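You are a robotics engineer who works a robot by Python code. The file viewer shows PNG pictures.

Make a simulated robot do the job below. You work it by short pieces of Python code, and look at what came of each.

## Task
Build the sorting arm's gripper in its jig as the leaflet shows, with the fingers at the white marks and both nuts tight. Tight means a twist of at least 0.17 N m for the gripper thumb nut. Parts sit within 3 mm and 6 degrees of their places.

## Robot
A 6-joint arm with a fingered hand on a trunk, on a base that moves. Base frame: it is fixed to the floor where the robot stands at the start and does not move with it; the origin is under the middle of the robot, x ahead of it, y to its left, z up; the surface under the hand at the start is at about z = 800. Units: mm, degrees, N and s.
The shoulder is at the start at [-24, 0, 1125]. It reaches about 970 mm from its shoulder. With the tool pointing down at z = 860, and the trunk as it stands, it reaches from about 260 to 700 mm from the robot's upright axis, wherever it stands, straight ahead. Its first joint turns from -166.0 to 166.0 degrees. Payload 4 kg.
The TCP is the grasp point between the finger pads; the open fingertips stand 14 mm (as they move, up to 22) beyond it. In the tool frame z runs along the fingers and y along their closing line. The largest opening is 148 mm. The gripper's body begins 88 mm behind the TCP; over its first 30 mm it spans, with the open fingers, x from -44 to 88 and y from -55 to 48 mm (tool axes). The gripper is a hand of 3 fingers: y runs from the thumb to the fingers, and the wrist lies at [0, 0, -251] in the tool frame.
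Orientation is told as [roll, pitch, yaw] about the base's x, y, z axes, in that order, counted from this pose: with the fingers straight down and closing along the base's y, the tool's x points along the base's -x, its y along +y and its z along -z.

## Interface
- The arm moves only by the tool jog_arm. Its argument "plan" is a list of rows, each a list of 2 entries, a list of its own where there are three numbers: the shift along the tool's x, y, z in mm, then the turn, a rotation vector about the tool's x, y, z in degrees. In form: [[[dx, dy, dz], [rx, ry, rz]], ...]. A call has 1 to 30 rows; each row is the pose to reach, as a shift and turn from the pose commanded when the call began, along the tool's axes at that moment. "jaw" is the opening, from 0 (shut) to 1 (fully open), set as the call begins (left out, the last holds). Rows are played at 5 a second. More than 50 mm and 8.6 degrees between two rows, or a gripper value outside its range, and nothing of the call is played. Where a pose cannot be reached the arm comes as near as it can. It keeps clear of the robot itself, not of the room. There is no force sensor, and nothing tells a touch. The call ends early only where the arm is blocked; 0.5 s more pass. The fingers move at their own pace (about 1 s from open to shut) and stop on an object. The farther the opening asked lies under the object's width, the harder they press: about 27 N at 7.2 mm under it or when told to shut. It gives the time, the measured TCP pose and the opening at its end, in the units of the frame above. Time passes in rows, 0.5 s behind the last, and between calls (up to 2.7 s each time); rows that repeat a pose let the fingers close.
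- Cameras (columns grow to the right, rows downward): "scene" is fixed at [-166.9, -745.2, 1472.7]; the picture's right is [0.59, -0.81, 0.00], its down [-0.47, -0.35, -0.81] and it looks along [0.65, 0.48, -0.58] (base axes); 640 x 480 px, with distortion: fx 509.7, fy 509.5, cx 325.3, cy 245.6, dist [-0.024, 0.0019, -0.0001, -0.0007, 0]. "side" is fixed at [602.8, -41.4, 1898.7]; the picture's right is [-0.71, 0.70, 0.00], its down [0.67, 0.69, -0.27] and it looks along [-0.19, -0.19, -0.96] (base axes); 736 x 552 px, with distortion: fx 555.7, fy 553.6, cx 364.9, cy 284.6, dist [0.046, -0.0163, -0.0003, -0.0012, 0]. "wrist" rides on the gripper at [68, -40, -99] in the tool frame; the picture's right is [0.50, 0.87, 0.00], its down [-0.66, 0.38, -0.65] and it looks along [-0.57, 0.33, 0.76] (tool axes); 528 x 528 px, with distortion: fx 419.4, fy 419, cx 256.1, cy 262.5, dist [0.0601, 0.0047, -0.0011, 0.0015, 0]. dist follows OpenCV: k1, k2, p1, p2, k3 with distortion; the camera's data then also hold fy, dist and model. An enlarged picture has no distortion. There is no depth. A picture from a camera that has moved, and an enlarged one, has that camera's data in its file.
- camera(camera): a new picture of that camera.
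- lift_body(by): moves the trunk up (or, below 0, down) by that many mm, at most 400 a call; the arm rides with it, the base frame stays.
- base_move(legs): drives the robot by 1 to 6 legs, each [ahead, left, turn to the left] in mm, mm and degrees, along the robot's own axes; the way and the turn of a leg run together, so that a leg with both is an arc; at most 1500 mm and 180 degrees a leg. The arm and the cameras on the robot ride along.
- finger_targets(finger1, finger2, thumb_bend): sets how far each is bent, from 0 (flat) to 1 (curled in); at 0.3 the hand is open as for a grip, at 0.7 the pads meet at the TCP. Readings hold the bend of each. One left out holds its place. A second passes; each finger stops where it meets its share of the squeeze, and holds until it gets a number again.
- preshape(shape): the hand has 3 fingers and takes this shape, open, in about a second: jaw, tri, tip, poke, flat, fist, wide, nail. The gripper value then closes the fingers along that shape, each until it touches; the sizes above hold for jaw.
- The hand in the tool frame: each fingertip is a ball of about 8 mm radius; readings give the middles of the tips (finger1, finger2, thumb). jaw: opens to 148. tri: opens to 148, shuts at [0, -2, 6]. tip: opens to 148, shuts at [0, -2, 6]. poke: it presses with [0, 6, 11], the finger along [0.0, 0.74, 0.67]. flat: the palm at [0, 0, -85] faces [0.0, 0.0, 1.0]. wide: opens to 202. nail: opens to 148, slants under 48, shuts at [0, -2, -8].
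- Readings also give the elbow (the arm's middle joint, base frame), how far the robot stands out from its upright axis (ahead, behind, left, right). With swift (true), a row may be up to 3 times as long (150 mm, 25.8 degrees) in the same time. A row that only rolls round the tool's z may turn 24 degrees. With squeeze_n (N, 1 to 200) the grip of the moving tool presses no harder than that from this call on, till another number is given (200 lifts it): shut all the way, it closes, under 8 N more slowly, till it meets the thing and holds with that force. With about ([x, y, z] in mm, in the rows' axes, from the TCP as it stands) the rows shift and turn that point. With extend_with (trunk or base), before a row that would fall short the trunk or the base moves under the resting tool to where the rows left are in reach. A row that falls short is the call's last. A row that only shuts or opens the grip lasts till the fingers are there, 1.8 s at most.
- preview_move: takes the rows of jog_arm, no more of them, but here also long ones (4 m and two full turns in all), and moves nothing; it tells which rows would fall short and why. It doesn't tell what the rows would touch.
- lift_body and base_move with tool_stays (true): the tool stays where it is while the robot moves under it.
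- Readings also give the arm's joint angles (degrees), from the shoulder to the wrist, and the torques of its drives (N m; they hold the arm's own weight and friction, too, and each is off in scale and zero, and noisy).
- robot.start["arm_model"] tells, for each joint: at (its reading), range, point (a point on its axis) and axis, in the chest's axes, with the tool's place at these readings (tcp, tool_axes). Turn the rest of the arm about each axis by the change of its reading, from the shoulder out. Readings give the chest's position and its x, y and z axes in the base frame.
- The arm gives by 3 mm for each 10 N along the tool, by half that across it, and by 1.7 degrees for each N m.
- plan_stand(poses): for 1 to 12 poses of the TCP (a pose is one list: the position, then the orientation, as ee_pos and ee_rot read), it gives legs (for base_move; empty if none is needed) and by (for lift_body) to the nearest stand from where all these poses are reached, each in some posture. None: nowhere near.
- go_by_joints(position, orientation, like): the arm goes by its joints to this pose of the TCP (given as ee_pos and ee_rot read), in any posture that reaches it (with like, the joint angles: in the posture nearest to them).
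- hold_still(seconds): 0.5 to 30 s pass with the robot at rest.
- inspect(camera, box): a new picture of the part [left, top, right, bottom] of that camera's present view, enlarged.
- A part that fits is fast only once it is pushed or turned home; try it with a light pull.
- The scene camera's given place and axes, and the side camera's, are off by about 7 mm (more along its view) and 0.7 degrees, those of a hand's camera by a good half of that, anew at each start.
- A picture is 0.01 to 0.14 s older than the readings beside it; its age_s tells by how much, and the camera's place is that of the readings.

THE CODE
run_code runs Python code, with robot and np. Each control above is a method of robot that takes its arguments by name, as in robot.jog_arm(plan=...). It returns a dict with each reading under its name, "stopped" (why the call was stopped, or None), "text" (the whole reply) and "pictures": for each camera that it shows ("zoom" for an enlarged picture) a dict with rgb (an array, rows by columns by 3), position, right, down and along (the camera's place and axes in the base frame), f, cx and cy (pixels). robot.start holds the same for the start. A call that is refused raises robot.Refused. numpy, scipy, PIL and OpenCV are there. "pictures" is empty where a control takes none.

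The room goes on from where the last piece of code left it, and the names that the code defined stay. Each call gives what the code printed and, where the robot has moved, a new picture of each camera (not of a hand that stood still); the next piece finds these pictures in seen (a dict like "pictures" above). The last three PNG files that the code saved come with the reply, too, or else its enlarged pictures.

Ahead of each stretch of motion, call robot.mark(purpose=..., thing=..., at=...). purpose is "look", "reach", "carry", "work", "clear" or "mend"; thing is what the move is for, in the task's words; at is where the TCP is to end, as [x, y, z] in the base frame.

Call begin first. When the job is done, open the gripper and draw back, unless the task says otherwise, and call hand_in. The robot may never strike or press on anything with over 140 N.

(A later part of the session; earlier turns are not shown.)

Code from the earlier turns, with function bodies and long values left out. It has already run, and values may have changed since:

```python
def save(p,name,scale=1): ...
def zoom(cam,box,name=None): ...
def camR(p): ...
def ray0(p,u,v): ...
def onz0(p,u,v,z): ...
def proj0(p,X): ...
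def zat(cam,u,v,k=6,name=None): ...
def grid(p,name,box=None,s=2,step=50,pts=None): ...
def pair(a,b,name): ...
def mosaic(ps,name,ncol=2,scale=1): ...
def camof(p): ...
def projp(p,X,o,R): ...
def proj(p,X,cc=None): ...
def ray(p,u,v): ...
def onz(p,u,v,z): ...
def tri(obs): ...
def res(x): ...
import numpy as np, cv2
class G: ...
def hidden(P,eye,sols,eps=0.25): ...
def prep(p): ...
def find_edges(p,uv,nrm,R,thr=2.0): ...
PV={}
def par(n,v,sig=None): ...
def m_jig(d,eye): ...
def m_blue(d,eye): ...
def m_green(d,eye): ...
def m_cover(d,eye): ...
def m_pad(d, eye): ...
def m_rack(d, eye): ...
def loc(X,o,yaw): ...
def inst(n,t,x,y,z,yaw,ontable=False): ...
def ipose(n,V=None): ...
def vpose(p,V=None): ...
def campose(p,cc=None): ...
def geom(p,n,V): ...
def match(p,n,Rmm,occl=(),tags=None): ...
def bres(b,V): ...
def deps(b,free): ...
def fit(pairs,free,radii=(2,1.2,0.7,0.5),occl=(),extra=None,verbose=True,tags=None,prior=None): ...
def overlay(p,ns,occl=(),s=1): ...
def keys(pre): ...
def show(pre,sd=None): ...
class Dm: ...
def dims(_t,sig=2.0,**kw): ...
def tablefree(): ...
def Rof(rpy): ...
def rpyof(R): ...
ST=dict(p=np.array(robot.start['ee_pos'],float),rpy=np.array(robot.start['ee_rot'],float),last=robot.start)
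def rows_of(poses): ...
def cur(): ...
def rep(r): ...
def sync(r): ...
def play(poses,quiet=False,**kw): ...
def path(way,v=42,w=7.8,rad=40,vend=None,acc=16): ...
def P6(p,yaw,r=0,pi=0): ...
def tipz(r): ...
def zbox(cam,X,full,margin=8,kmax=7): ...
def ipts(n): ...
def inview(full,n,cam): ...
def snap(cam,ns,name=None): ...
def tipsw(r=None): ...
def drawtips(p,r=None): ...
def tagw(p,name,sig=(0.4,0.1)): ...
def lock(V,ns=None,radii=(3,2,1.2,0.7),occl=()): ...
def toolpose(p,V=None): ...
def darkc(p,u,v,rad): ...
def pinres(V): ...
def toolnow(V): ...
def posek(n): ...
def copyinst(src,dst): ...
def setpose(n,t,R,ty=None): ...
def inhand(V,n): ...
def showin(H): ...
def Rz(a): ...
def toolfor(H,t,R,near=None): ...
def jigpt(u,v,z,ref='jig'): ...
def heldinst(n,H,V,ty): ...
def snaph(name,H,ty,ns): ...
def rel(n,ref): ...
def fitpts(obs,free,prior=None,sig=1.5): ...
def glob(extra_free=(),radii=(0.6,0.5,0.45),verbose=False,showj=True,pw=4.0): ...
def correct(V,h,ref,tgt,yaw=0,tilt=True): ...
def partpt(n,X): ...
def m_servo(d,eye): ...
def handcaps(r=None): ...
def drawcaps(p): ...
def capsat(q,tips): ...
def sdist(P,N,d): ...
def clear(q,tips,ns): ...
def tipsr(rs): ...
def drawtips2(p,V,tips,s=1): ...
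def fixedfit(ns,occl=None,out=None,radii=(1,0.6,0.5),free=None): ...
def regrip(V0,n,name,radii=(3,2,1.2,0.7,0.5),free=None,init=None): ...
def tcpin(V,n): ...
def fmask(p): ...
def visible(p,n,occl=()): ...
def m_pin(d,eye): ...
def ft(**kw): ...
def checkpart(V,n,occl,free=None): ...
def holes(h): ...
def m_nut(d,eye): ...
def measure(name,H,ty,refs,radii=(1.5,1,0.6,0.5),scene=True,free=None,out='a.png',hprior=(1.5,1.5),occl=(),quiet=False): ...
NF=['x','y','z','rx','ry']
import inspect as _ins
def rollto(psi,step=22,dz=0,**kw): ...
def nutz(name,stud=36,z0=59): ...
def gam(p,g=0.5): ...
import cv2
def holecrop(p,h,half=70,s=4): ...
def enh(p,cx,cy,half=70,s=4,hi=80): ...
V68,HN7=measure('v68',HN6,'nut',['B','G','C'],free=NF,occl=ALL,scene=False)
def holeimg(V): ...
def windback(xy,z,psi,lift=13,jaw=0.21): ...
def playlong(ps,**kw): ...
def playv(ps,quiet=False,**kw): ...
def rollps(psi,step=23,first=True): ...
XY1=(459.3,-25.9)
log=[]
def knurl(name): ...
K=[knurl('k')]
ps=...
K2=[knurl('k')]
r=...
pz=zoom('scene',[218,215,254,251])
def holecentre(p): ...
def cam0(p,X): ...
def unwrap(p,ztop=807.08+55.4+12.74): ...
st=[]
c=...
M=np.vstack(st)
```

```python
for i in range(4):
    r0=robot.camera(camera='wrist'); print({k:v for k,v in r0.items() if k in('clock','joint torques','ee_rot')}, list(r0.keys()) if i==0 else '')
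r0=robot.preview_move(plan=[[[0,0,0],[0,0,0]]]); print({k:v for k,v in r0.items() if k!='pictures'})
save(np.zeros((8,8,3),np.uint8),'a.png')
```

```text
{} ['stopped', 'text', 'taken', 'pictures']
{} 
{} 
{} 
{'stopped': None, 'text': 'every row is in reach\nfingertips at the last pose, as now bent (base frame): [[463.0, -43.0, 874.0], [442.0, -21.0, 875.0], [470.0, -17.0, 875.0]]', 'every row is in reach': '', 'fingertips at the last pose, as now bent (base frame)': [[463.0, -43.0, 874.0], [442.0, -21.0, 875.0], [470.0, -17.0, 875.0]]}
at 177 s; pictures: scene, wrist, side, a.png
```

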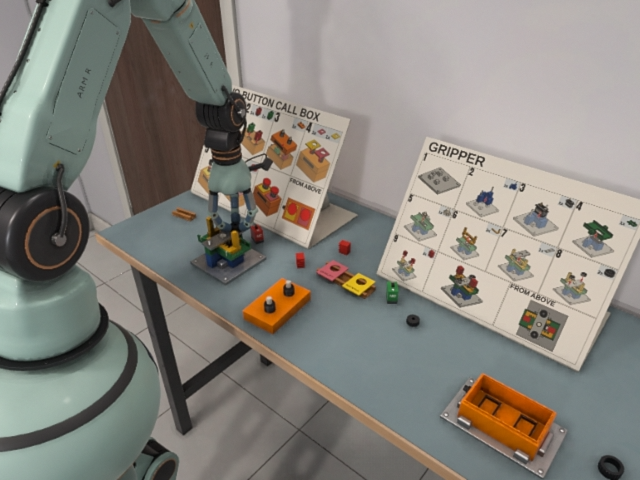

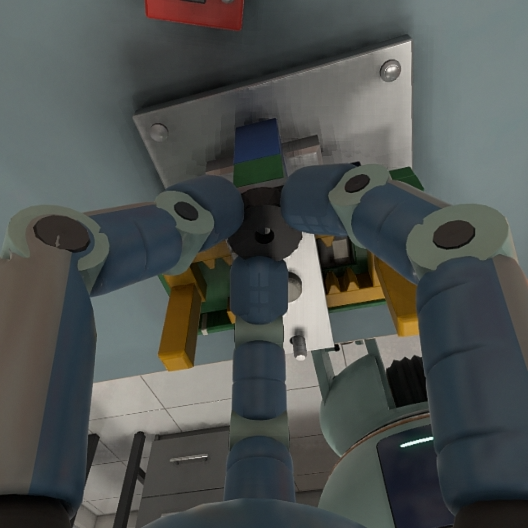

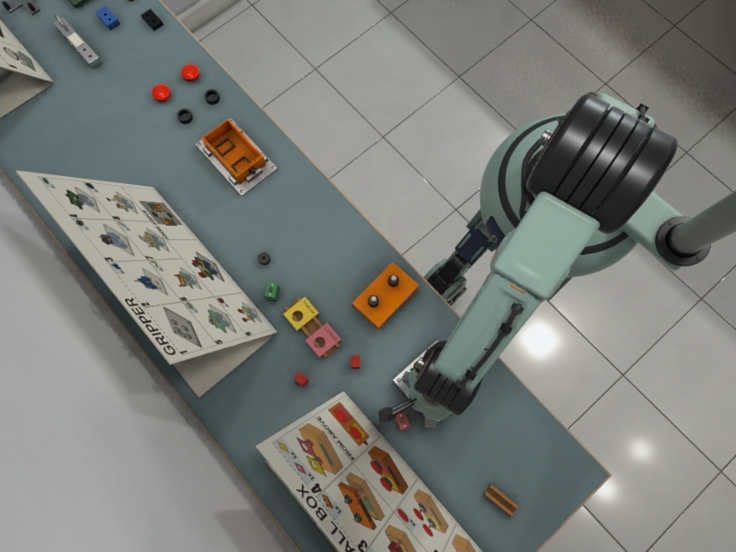

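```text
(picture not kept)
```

```python
r=playv(windback(XY1,879.4,-66,lift=15),jaw=0.21)
c=cur(); r=playv([c.copy()],jaw=0,squeeze_n=20); K3=[knurl('k')]; tqs=[]
for i in range(4):
    r=playv([cur()+[0,0,0,0,0,-d] for d in (10,22,30)]); K3.append(knurl('k')); tqs.append(r['joint torques'][-1])
    if i>=1 and tqs[-1]>0.27: break
def unwrap(p,ztop=807.08+55.4+12.74):
    uv=holecentre(p); o=np.array(p['position']); d=np.array(p['along'])+(uv[0]-p['cx'])/p['f']*np.array(p['right'])+(uv[1]-p['cy'])/p['f']*np.array(p['down'])
    c=o+d*(ztop-o[2])/d[2]; ca=np.degrees(np.arctan2(o[1]-c[1],o[0]-c[0])); a0=20*np.round(ca/20)
    a=np.radians(a0+np.arange(-40,40,0.2)); zz=np.arange(-5,-12,-0.05)
    A,Z=np.meshgrid(a,zz); X=c+np.stack([12.0*np.cos(A),12.0*np.sin(A),Z],-1); u=cam0(p,X).astype(np.float32)
    im=cv2.remap(gam(p),u[...,0],u[...,1],cv2.INTER_LINEAR)
    for x in range(0,im.shape[1],50): im[::6,x]=(255,255,0)
    return im
def showk(Ks):
    M=np.vstack([unwrap(k) for k in Ks]); mosaic([M,gam(Ks[0]),gam(Ks[-1])],'a.png',ncol=3)
showk(K3)
```

```text
t 180.6 stopped None pos [458.6, -25.9, 881.3] rot [0.2, -0.2, -65.8] cmd [459.3 -25.9 879.4   0.    0.  -66. ] gap 30.9 tips [[19.8, 11.4, 6.3], [-20.2, 11.6, 5.9], [0.5, -23.6, 5.5]] j7 -9.7 tq [0.46, -16.71, 0.34, -4.07, 0.05, 0.13, 0.04]
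t 181.5 stopped None pos [458.8, -25.4, 881.3] rot [0.2, -0.2, -65.9] cmd [459.3 -25.9 879.4   0.    0.  -66. ] gap 20.4 tips [[13.1, 8.0, 5.8], [-15.5, 8.6, 5.8], [-0.6, -19.2, 6.9]] j7 -9.7 tq [1.29, -17.02, -0.12, -3.38, -0.08, 0.25, 0.0]
t 182.6 stopped None pos [459.1, -27.3, 879.6] rot [-0.1, 0.1, -95.8] cmd [459.3 -25.9 879.4   0.    0.  -96. ] gap 20.2 tips [[14.6, 4.0, 5.1], [-11.1, 13.6, 5.1], [0.1, -17.2, 5.0]] j7 19.5 tq [0.24, -17.29, 0.34, -3.62, 0.31, 0.17, 0.17]
t 183.7 stopped None pos [459.4, -27.1, 879.7] rot [0.0, -0.1, -125.7] cmd [ 459.3  -25.9  879.4    0.     0.  -126. ] gap 20.3 tips [[14.1, 5.0, 4.9], [-13.4, 11.6, 4.2], [-0.5, -16.6, 5.3]] j7 49.6 tq [0.18, -16.57, 0.53, -1.96, 0.48, 0.77, 0.23]
t 184.8 stopped None pos [459.7, -27.7, 879.3] rot [-0.2, 0.1, -155.7] cmd [ 459.3  -25.9  879.4    0.     0.  -156. ] gap 20.2 tips [[12.5, 6.9, 5.4], [-13.8, 9.8, 6.0], [-1.0, -18.5, 5.3]] j7 79.1 tq [-0.72, -16.04, 0.23, -1.8, 0.67, 1.0, 0.32]
at 185 s; pictures: scene, wrist, side, a.png
```

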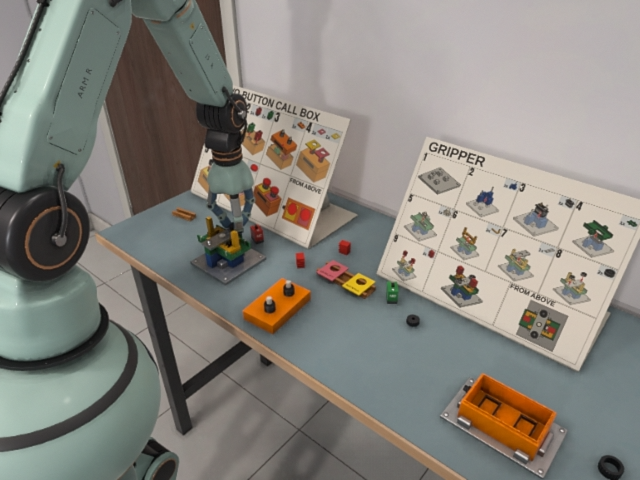

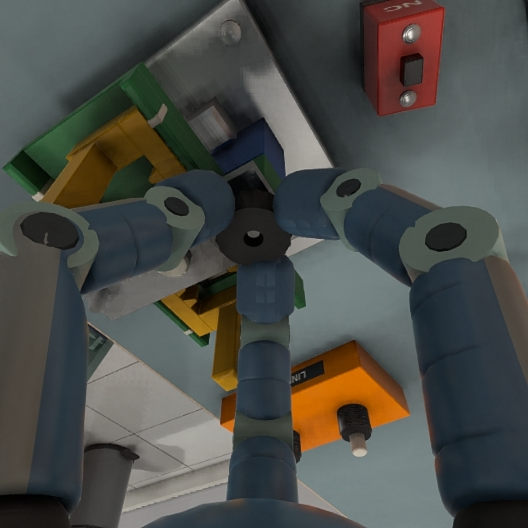

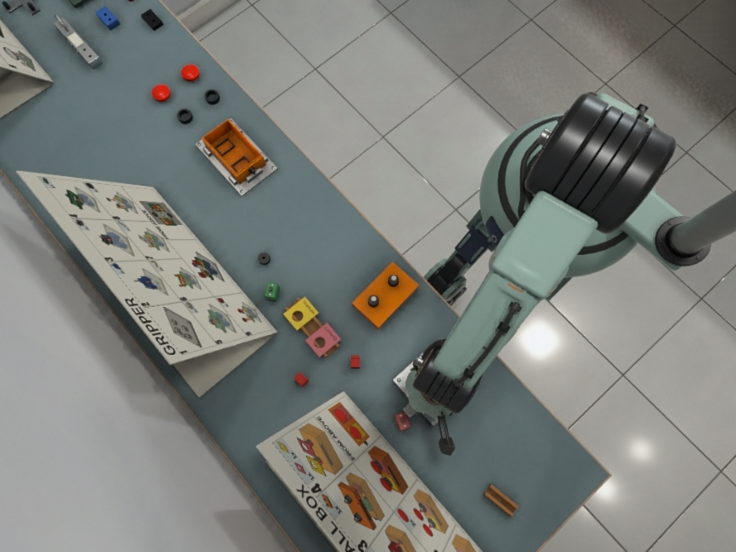

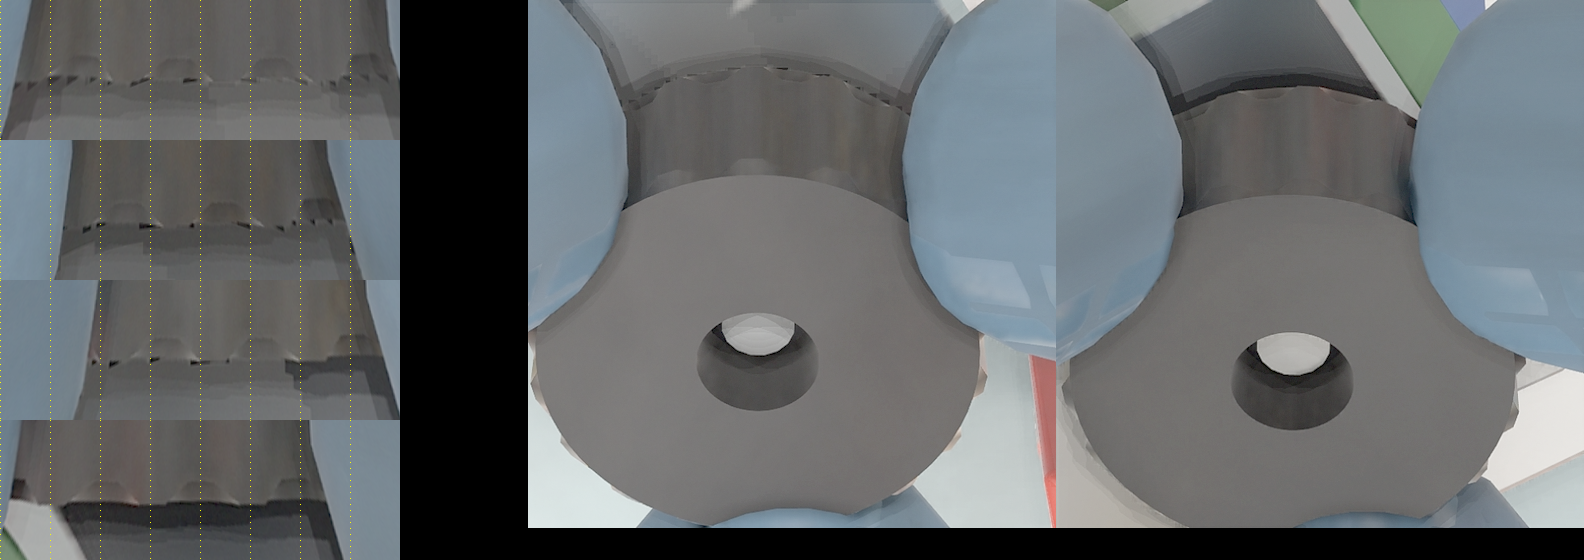

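```python
q=P6([459.6,-27.4,879.5],-155.7)
print(clear(q,ST['last']['fingertips'],['RA','RB']).round(1))
for rr in (17.5,19,20.3,23.5):
    print(rr,[round(clear(q+[0,0,dz,0,0,0],tipsr(rr),['RA','RB']).min(),1) for dz in (0,2,4,6,10,14)])
pz=zoom('scene',[200,205,260,260]); pz2=zoom('side',[395,355,465,425])
mosaic([gam(pz,0.7),gam(pz2,0.7)],'a.png')
```

```text
[[23.  41.4 73. ]
 [ 5.8  1.7 11.1]
 [ 7.4  4.4 12. ]]
17.5 [np.float64(0.7), np.float64(1.6), np.float64(2.3), np.float64(3.2), np.float64(4.7), np.float64(5.9)]
19 [np.float64(0.1), np.float64(0.8), np.float64(1.6), np.float64(2.3), np.float64(3.6), np.float64(4.9)]
20.3 [np.float64(-0.3), np.float64(0.2), np.float64(1.0), np.float64(1.7), np.float64(2.6), np.float64(4.1)]
23.5 [np.float64(-1.6), np.float64(-1.0), np.float64(-0.4), np.float64(0.0), np.float64(0.7), np.float64(2.5)]
at 185 s; pictures: a.png
```

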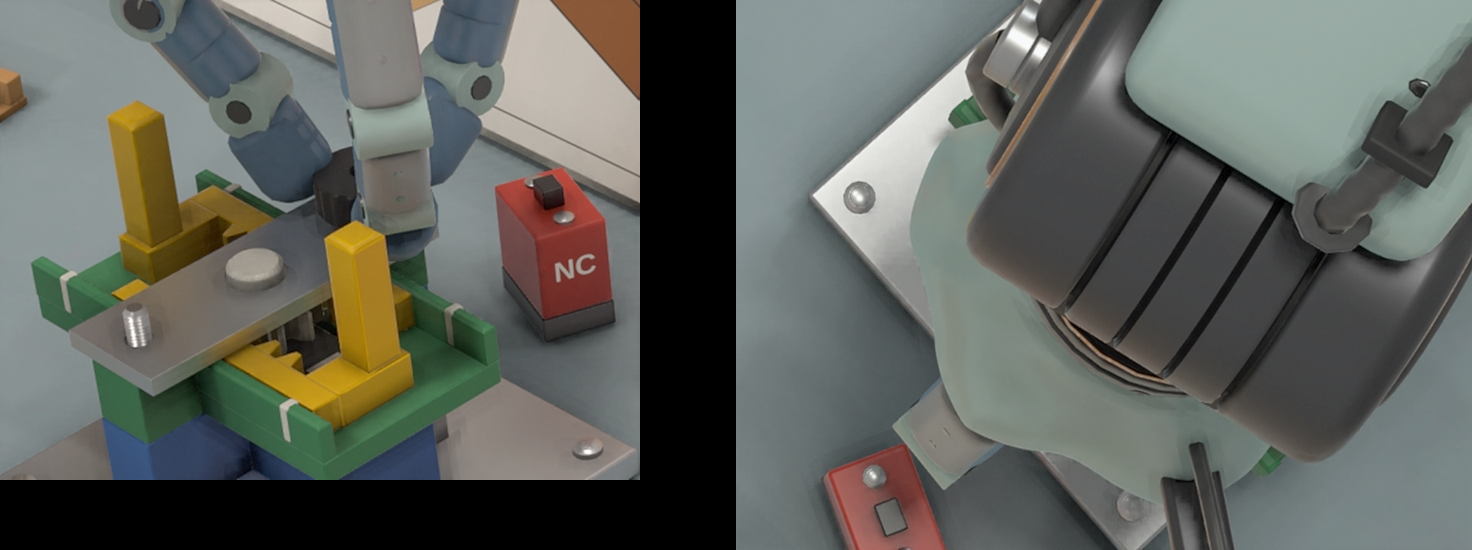

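```python
T=PV['T']; c=cur(); n1p=ipose('n1')[0]
look=P6([n1p[0],n1p[1]+0.8,T+52],-32)
robot.mark(purpose='reach',thing='second thumb nut',at=[float(n1p[0]),float(n1p[1]),float(T+16.7)])
way=[c,P6([c[0],c[1],893],-156),P6([463,-40,922],-146),P6([476,-230,925],-98),P6([487,-425,893],-44),look]
ps=[c.copy()]+list(path(way,rad=22)); print(len(ps)); print(np.array(ps)[:8])
print('min clearance',min(clear(q,tipsr(22),['RA','RB']).min() for q in ps[3:12]))
print(robot.preview_move(plan=playlong(ps))['text'])
r=playv(ps,jaw=0.19)
V71=snap('wrist',['n1'],'v71'); copyinst('n1','n1w')
fit([(V71['n1'],'n1w')],['n1w:x','n1w:y'],radii=(4,3,2,1.2,0.7,0.5)); print(ipose('n1w')[0],ipose('n1')[0],'tool-cmd',toolnow(V71)-cur())
pn=nutz('N2',z0=55.4)
mosaic([overlay(V71['n1'],'n1w'),overlay(pn,['N2','C','RA','RB'])],'a.png')
```

```text
20
[[ 459.3   -25.9   879.4     0.      0.   -156.  ]
 [ 459.71  -27.44  894.24    0.      0.   -154.9 ]
 [ 461.78  -35.83  912.07    0.      0.   -149.26]
 [ 464.11  -56.65  922.      0.      0.   -141.85]
 [ 466.13  -85.74  922.72    0.      0.   -134.44]
 [ 468.14 -115.07  923.19    0.      0.   -127.04]
 [ 470.14 -144.39  923.65    0.      0.   -119.63]
 [ 472.15 -173.71  924.11    0.      0.   -112.22]]
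min clearance 25.404267993319333
every row is in reach
fingertips at the last pose, as now bent (base frame): [[483.0, -441.0, 847.0], [508.0, -452.0, 846.0], [481.0, -469.0, 847.0]]
t 189.6 stopped None pos [488.9, -453.1, 851.0] rot [0.1, 0.1, -32.0] cmd [ 490.32 -453.46  850.98    0.      0.    -32.  ] gap 27.1 tips [[19.5, 9.9, 5.7], [-19.3, 12.4, 6.3], [0.3, -22.5, 6.4]] j7 -99.7 tq [2.7, -23.14, 0.35, -4.6, -0.12, 0.23, -0.01]
n1w/wr:140,0.05
[ 490.25 -455.01  798.98] [ 490.32 -454.26  798.98] tool-cmd [-1.21 -1.65 -0.01  0.01  0.12 -0.02]
N2/sc:141,0.08
z only [ 0.   36.   54.47]
at 190 s; pictures: scene, wrist, side, a.png
```

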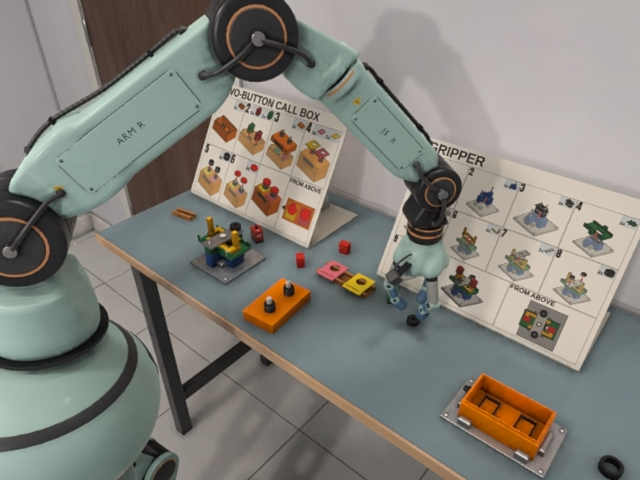

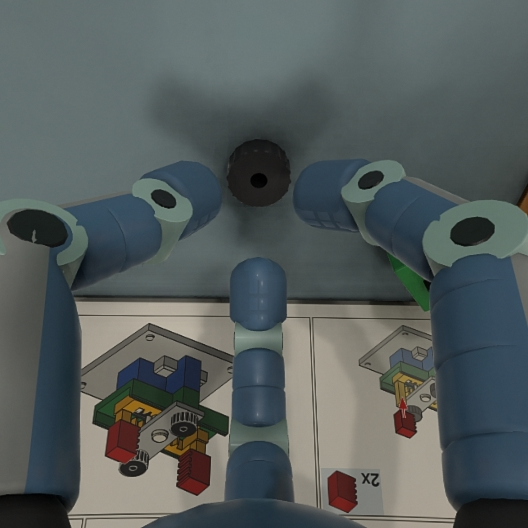

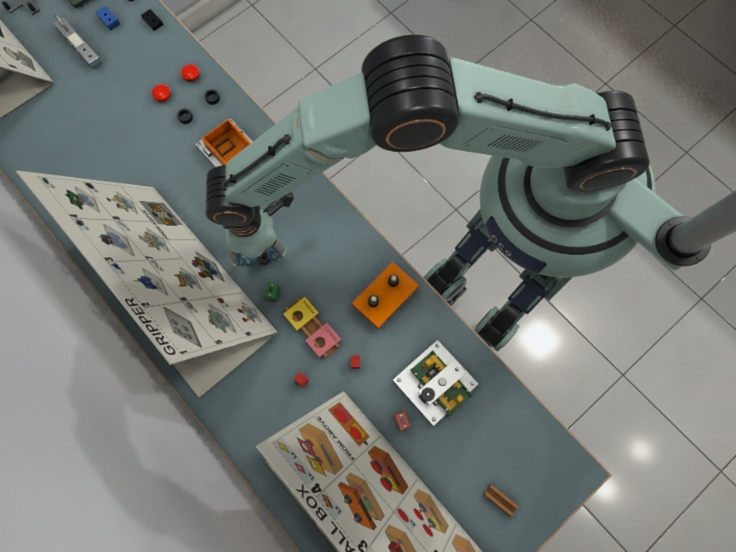

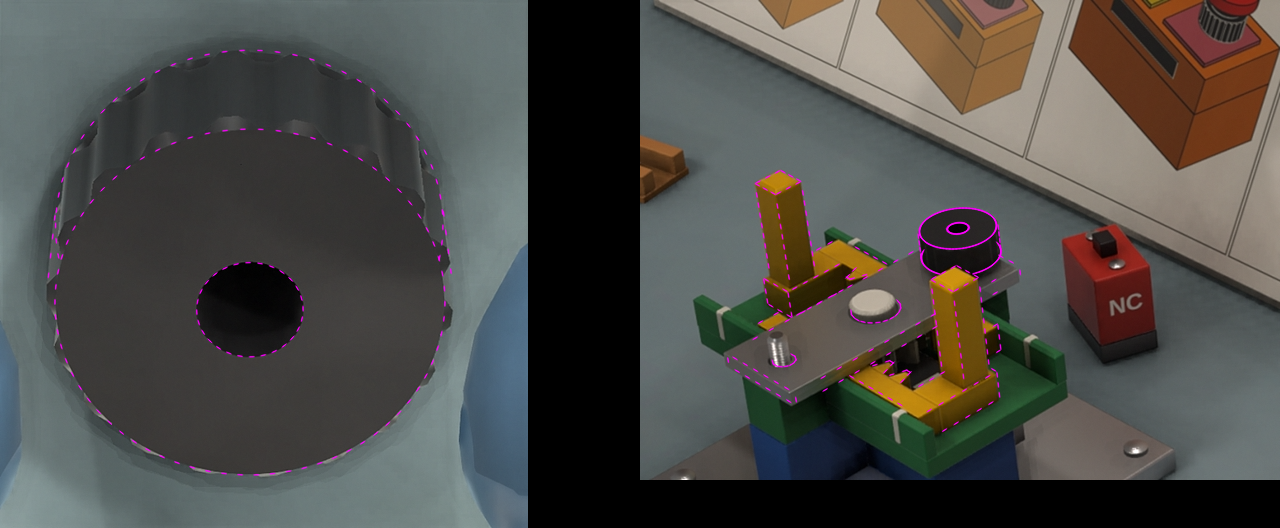

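```python
copyinst('C','C2'); _=fixedfit(['C2'],occl=['C2','N2','B','G','P','RA','RB']); print('cover in B',rel('C2','B'),'before',rel('C','B'))
c=cur(); g=P6([c[0]+0.8,c[1]-0.1,T+16.7],-32)
r=playv(list(path([c,g],v=14,acc=6)),jaw=0.26)
V72=snap('wrist',['n1w'],'v72'); copyinst('n1w','n1x'); fit([(V72['n1w'],'n1x')],['n1x:x','n1x:y'],radii=(3,2,1.2,0.7,0.5)); print('tcp in nut',tcpin(V72,'n1x'))
r=playv([cur(),cur()],jaw=0,squeeze_n=8)
V73,HM=regrip(V72,'n1x','v73',free=NF)
```

```text
C2/sc:64,0.07 C2/si:88,0.16
C2 in jig [-0.33 -0.05 50.78 -0.12  0.33 -1.32]
cover in B [ 0.28 -0.63 50.58 -0.12  0.33 -1.2 ] before [ 0.51  0.28 50.64  0.14  0.28 -0.13]
t 191.0 stopped None pos [491.5, -453.2, 817.2] rot [0.1, 0.0, -32.2] cmd [ 491.12 -453.56  815.68    0.      0.    -32.  ] gap 37.2 tips [[22.1, 13.3, 6.2], [-22.8, 14.0, 6.0], [0.0, -26.9, 5.8]] j7 -99.6 tq [2.82, -22.44, 0.3, -4.82, -0.08, 0.31, 0.06]
n1x/wr:145,0.04
tcp in n1x [ 0.44  0.37 17.31] world offset [ 0.44  0.37 17.31] tool-cmd [-0.57  0.47  0.61 -0.01 -0.   -0.19]
tcp in nut [ 0.44  0.37 17.31]
t 192.6 stopped None pos [491.6, -453.2, 817.2] rot [0.0, 0.1, -32.1] cmd [ 491.12 -453.56  815.68    0.      0.    -32.  ] gap 19.6 tips [[16.1, 8.7, 5.3], [-16.0, 9.0, 5.1], [-0.1, -15.8, 6.0]] j7 -99.6 tq [2.71, -22.49, 0.5, -4.73, -0.05, 0.19, 0.0]
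gv73/wr:77,0.05 gv73/sc:63,0.24
in hand [-0.57  2.53 16.7 ] tilt/yaw [-0.78 -1.3  32.19]
moved [ 2.27  2.2   0.62 -0.78 -1.3  -0.  ] tips in part [[-10.56  13.95  11.83]
 [ 16.77  -2.89  11.18]
 [ -9.91 -15.41  10.72]]
at 193 s; pictures: scene, wrist, side, a.png
```

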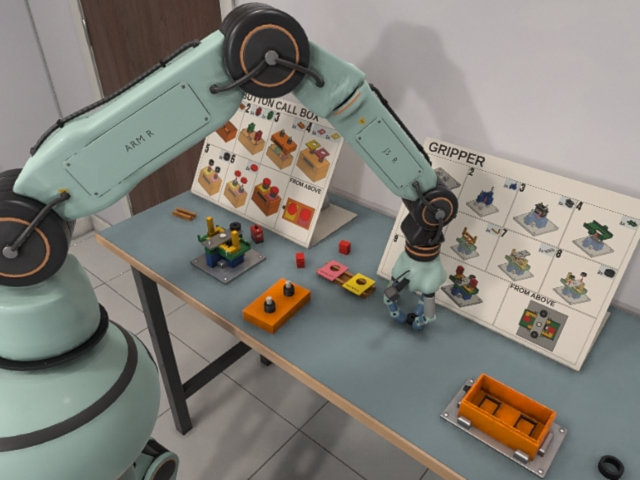

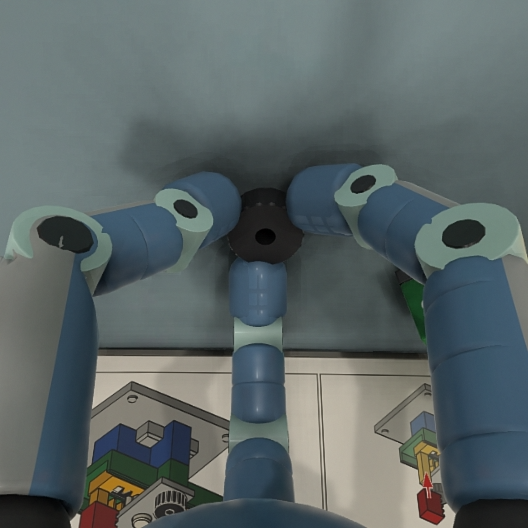

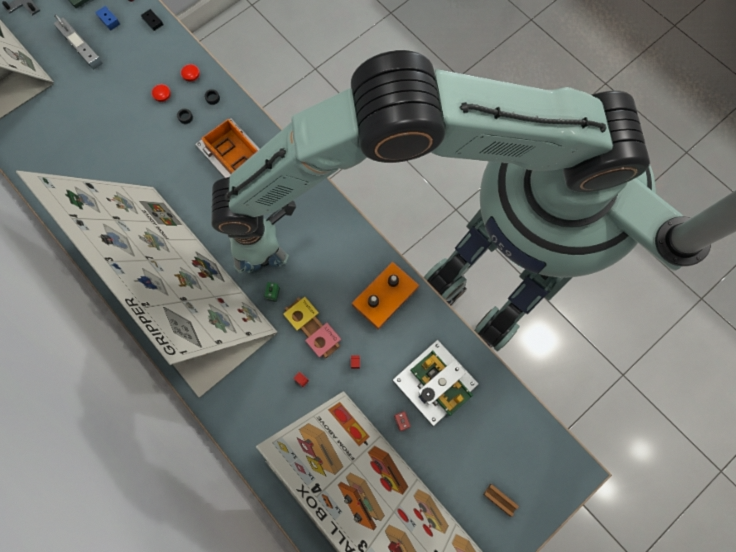

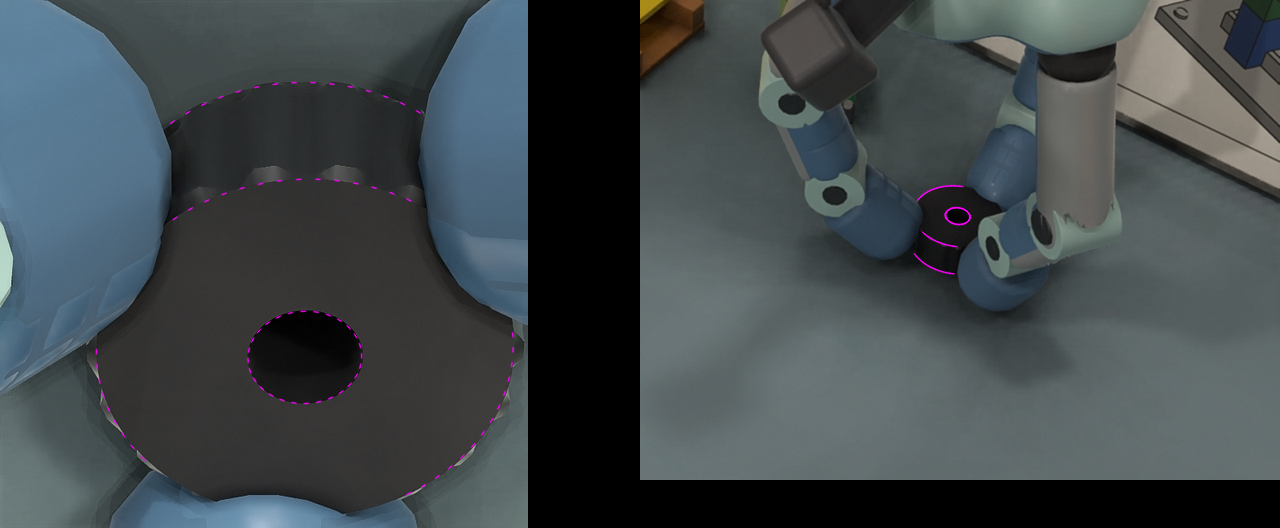

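```python
sp2=partpt('B',(0,-36,65)); print(sp2)
q=P6(sp2+[0,0,5+HM[0][2]],88); off=Rof(q[3:])@HM[0]; q[:2]-=off[:2]; q[:2]+=[0.3,0.6]; print(q)
robot.mark(purpose='carry',thing='second thumb nut',at=[float(x) for x in q[:3]])
c=cur()
way=[c+[0,0,16,0,0,0],P6([488,-448,880],-24),P6([440,-260,925],22),P6([390,-70,926],72),P6([q[0],q[1]-3,918],84),q]
ps=[c+[0,0,7,0,0,0],c+[0,0,16,0,0,0]]+list(path(way,rad=22)); print(len(ps)); print(np.array(ps)[-8:])
print('clearance',[round(clear(x,tipsr(18),['RA','RB']).min(),1) for x in ps[-9:]])
print(robot.preview_move(plan=playlong(ps))['text'])
r=playv(ps)
V74,HM2=measure('v74',HM,'nut',['B','G','C2'],free=NF,occl=['B','G','P','RA','RB','S','C2','N2'])
```

```text
[387.35 -22.65 872.08]
[390.16 -22.7  893.78   0.     0.    88.  ]
20
[[ 418.93 -179.93  925.42    0.      0.     43.07]
 [ 411.17 -150.46  925.58    0.      0.     50.83]
 [ 403.42 -120.99  925.73    0.      0.     58.58]
 [ 395.66  -91.52  925.89    0.      0.     66.34]
 [ 390.63  -62.34  924.19    0.      0.     74.09]
 [ 390.13  -34.65  918.14    0.      0.     81.78]
 [ 390.16  -23.88  903.25    0.      0.     86.44]
 [ 390.16  -22.7   893.78    0.      0.     88.  ]]
clearance [np.float64(103.0), np.float64(73.5), np.float64(48.4), np.float64(31.6), np.float64(25.9), np.float64(17.7), np.float64(22.6), np.float64(26.7), np.float64(22.0)]
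every row is in reach
fingertips at the last pose, as now bent (base frame): [[380.0, -39.0, 890.0], [382.0, -7.0, 890.0], [405.0, -24.0, 889.0]]
t 197.0 stopped None pos [389.8, -24.8, 894.1] rot [-0.3, 0.0, 88.1] cmd [390.16 -22.7  893.78   0.     0.    88.  ] gap 20.0 tips [[15.9, 10.3, 5.7], [-16.0, 9.0, 5.1], [0.6, -15.2, 5.8]] j7 -159.8 tq [1.02, -14.64, 0.02, -2.96, 0.08, 0.11, -0.04]
B/wr:17,0.09 G/wr:36,0.12 C2/wr:39,0.10 hv74/wr:81,0.05 hv74/sc:27,0.10
jv74. x=0.80 y=0.65 z=-0.83 a=0.03 b=-0.08 c=0.16
in hand [-0.71  2.73 16.8 ] tilt/yaw [-1.57 -0.59 32.22]
tool-cmd [ 0.11 -1.89  0.39 -0.27 -0.05  0.17] rel to B [   1.11  -35.64   70.28   -1.82   -0.49 -146.25]
at 197 s; pictures: scene, wrist, side, a.png
```

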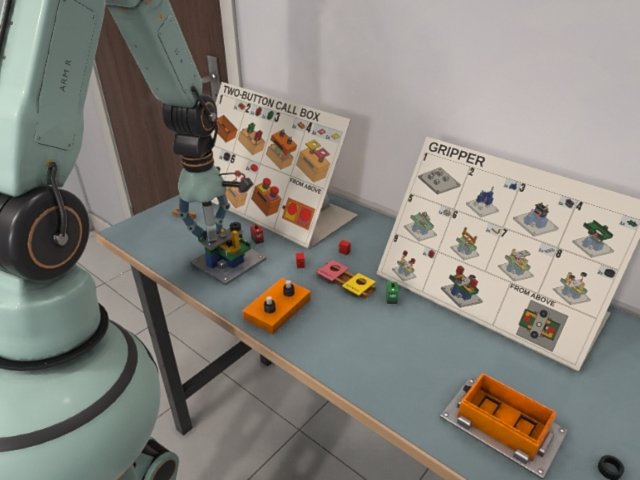

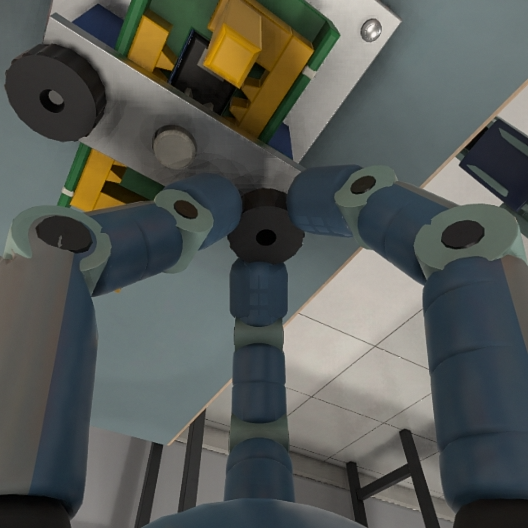

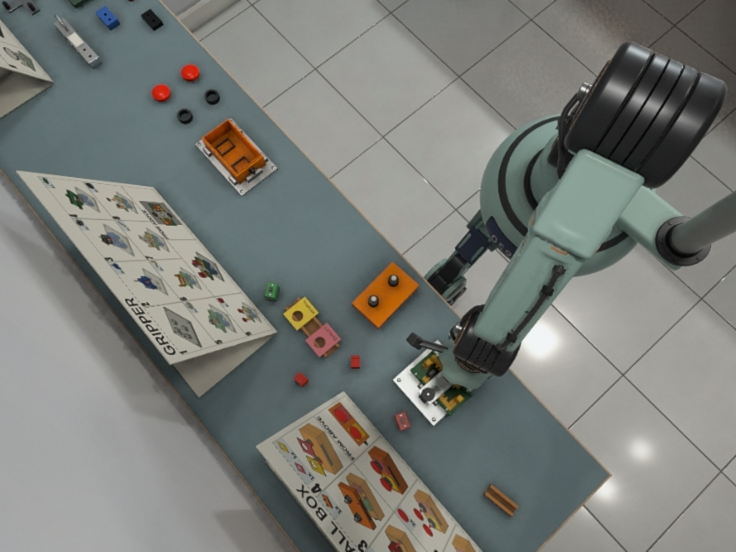

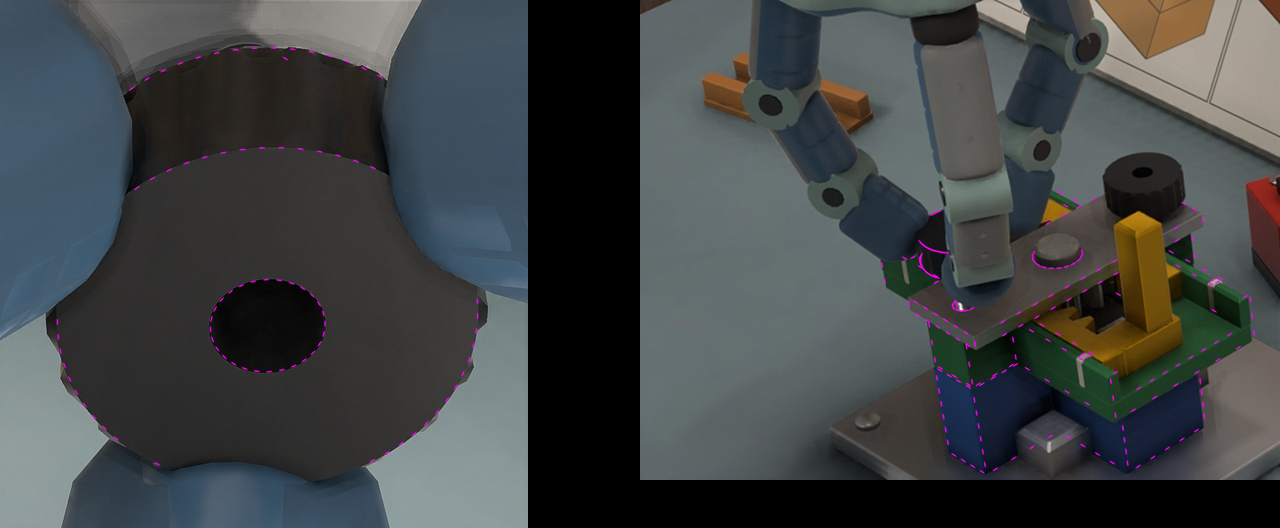

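```python
OC=['B','G','P','RA','RB','S','C2','N2']
c=cur(); r=playv([c+[-0.2,0.5,-2,0,0,0],c+[-0.3,0.8,-4.2,0,0,0]])
V75,HM3=measure('v75',HM2,'nut',['B','G','C2'],free=NF,occl=OC)
e=rel('hv75','B')[:3]-[0,-36,0]
if np.hypot(e[0],e[1])<0.8:
    c=cur(); dz=58.5-e[2]-0.4
    r=playv([c+[0,0,dz*f,0,0,0] for f in (0.3,0.65,1)])
    V76,HM4=measure('v76',HM3,'nut',['B','G','C2'],free=NF,occl=OC)
```

```text
t 197.7 stopped None pos [389.6, -21.7, 891.0] rot [-0.3, 0.0, 88.0] cmd [389.86 -21.9  889.58   0.     0.    88.  ] gap 19.4 tips [[15.9, 10.3, 5.7], [-15.9, 9.9, 6.6], [0.6, -15.2, 5.8]] j7 -159.5 tq [0.81, -14.48, 0.39, -2.83, 0.0, 0.12, 0.02]
B/wr:22,0.09 G/wr:38,0.20 C2/wr:42,0.13 hv75/wr:80,0.03 hv75/sc:26,0.15
jv75. x=0.43 y=-0.07 z=-0.92 a=0.03 b=0.06 c=0.04
in hand [-0.23  2.63 16.22] tilt/yaw [-1.82  1.59 32.22]
tool-cmd [ 0.11 -0.87 -0.16 -0.17 -0.02  0.07] rel to B [  -0.19  -35.97   66.1    -1.97    1.66 -146.36]
t 198.8 stopped None pos [389.0, -22.4, 883.7] rot [-0.3, 0.0, 88.0] cmd [389.86 -21.9  881.58   0.     0.    88.  ] gap 20.2 tips [[15.9, 10.3, 5.7], [-16.1, 10.0, 5.6], [0.6, -15.2, 5.8]] j7 -159.1 tq [0.54, -13.52, 0.23, -3.02, 0.13, 0.3, -0.07]
B/wr:21,0.06 G/wr:35,0.24 C2/wr:40,0.15 hv76/wr:81,0.03 hv76/sc:22,0.11
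jv76. x=0.66 y=0.98 z=-0.71 a=0.10 b=0.06 c=0.15
in hand [ 0.08  2.56 15.96] tilt/yaw [-0.14 -0.15 32.22]
tool-cmd [-0.08 -0.66  0.34 -0.12  0.02 -0.05] rel to B [  -0.08  -36.11   58.87   -0.23   -0.07 -146.47]
at 199 s; pictures: scene, wrist, side, a.png
```

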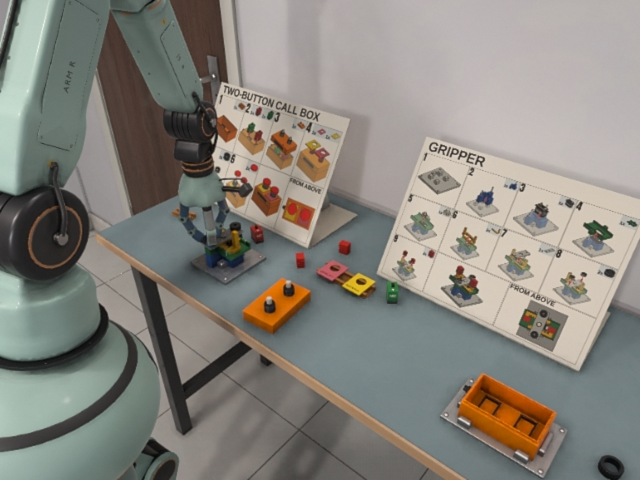

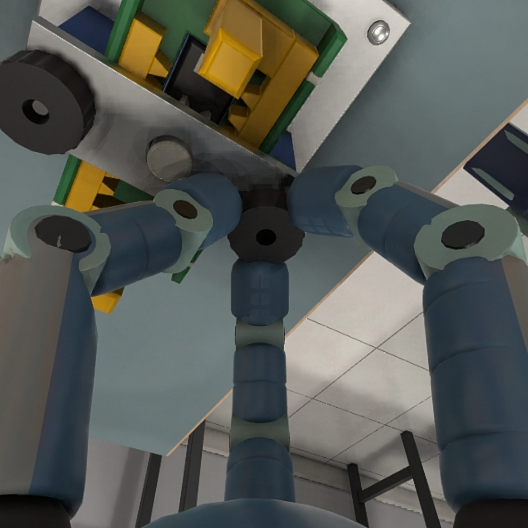

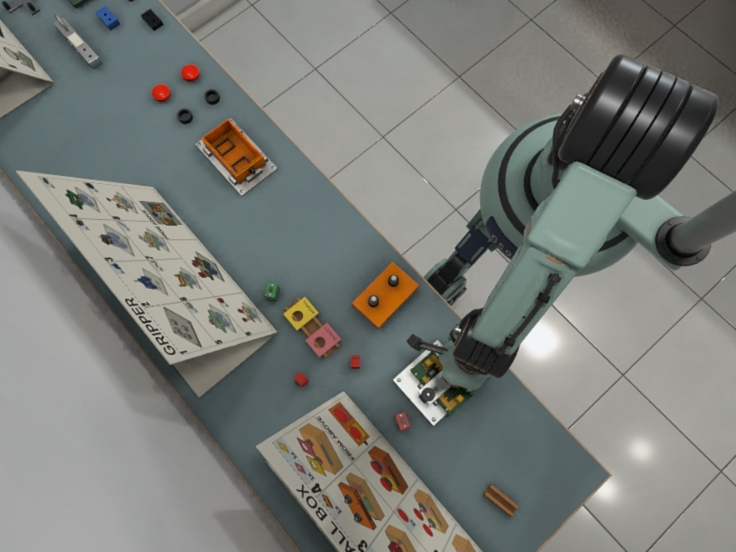

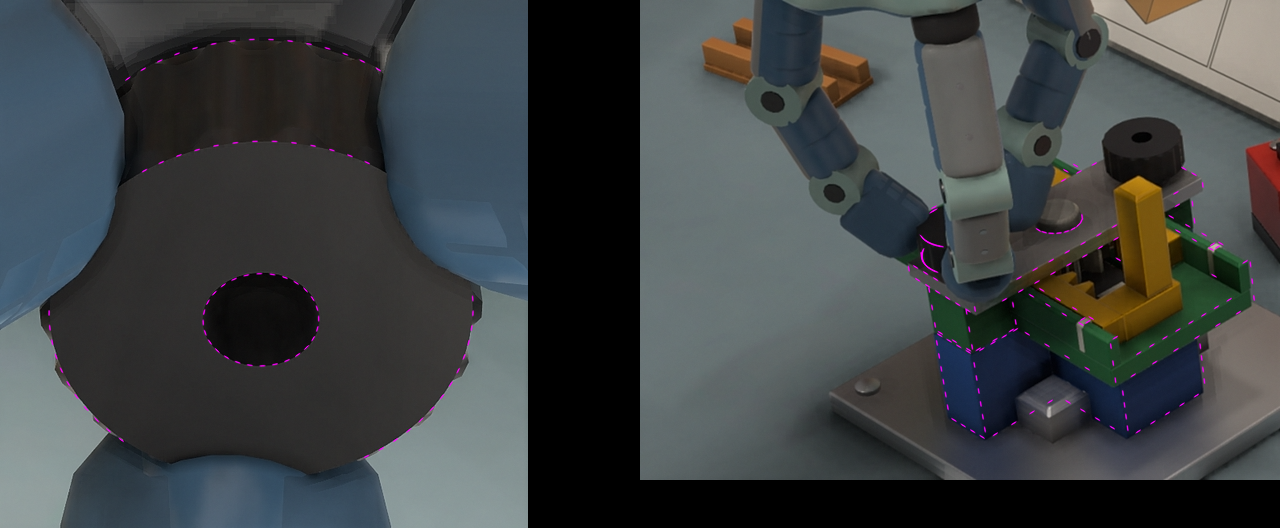

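```python
print(ST['last']["joints allow a turn about the tool's z of"])
c=cur(); ab=np.array([HM4[0][0],HM4[0][1],0.]); P=c[:3]+Rof(c[3:])@ab; print('axis cmd',P)
robot.mark(purpose='work',thing='second thumb nut',at=[float(P[0]),float(P[1]),float(c[2])])
end=-233.
def rollabout(end,step):
    ps=rollps(end,step=step,first=False); rows=[[[0.,0.,0.],[0.,0.,float(round(-(p[5]-cur()[5]),3))]] for p in ps]
    c=cur(); P=c[:3]+Rof(c[3:])@ab
    r=robot.jog_arm(plan=rows,about=[float(x) for x in ab])
    ST['rpy']=np.array([0.,0.,end]); ST['p']=P-Rof(ST['rpy'])@ab; ST['last']=r
    print(r['clock'],r['stopped'],r['ee_pos'],r['ee_rot'],cur(),r['joint angles'][-1],r['joint torques']); return r
try:
    r=rollabout(end,22)
except robot.Refused as e:
    print('refused',e); r=rollabout(-72,8.3); r=rollabout(end,8.3)
V77,HM5=measure('v77',HM4,'nut',['B','G','C2'],free=NF,occl=OC,scene=False)
p=nutz('nz6',stud=-36,z0=58.4)
mosaic([overlay(V77['hv77'],['hv77']),overlay(p,['nz6','RA','RB']),holeimg(V68),holeimg(V77)],'a.png')
```

```text
[330.0, -10.0]
axis cmd [387.3  -21.89 881.58]
202.7 None [388.9, -21.0, 882.6] [-0.2, -0.2, 127.1] [ 389.3   -20.29  881.58    0.      0.   -233.  ] 161.3 [1.27, -14.98, 0.27, -3.21, -0.13, 0.13, -0.02]
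G/wr:41,0.17 C2/wr:39,0.21 hv77/wr:80,0.02
jv77. x=0.78 y=0.46 z=0.08 a=0.07 b=-0.05 c=-0.09
in hand [-0.58  2.78 16.01] tilt/yaw [ 0.35 -0.3  32.11]
tool-cmd [ 1.08 -2.04  0.4  -0.25 -0.12  0.09] rel to B [   0.8   -35.46   58.88    0.08   -0.26 -107.44]
nz6/sc:59,0.21
z only [ -0.   -36.    58.13]
at 203 s; pictures: scene, wrist, side, a.png
```

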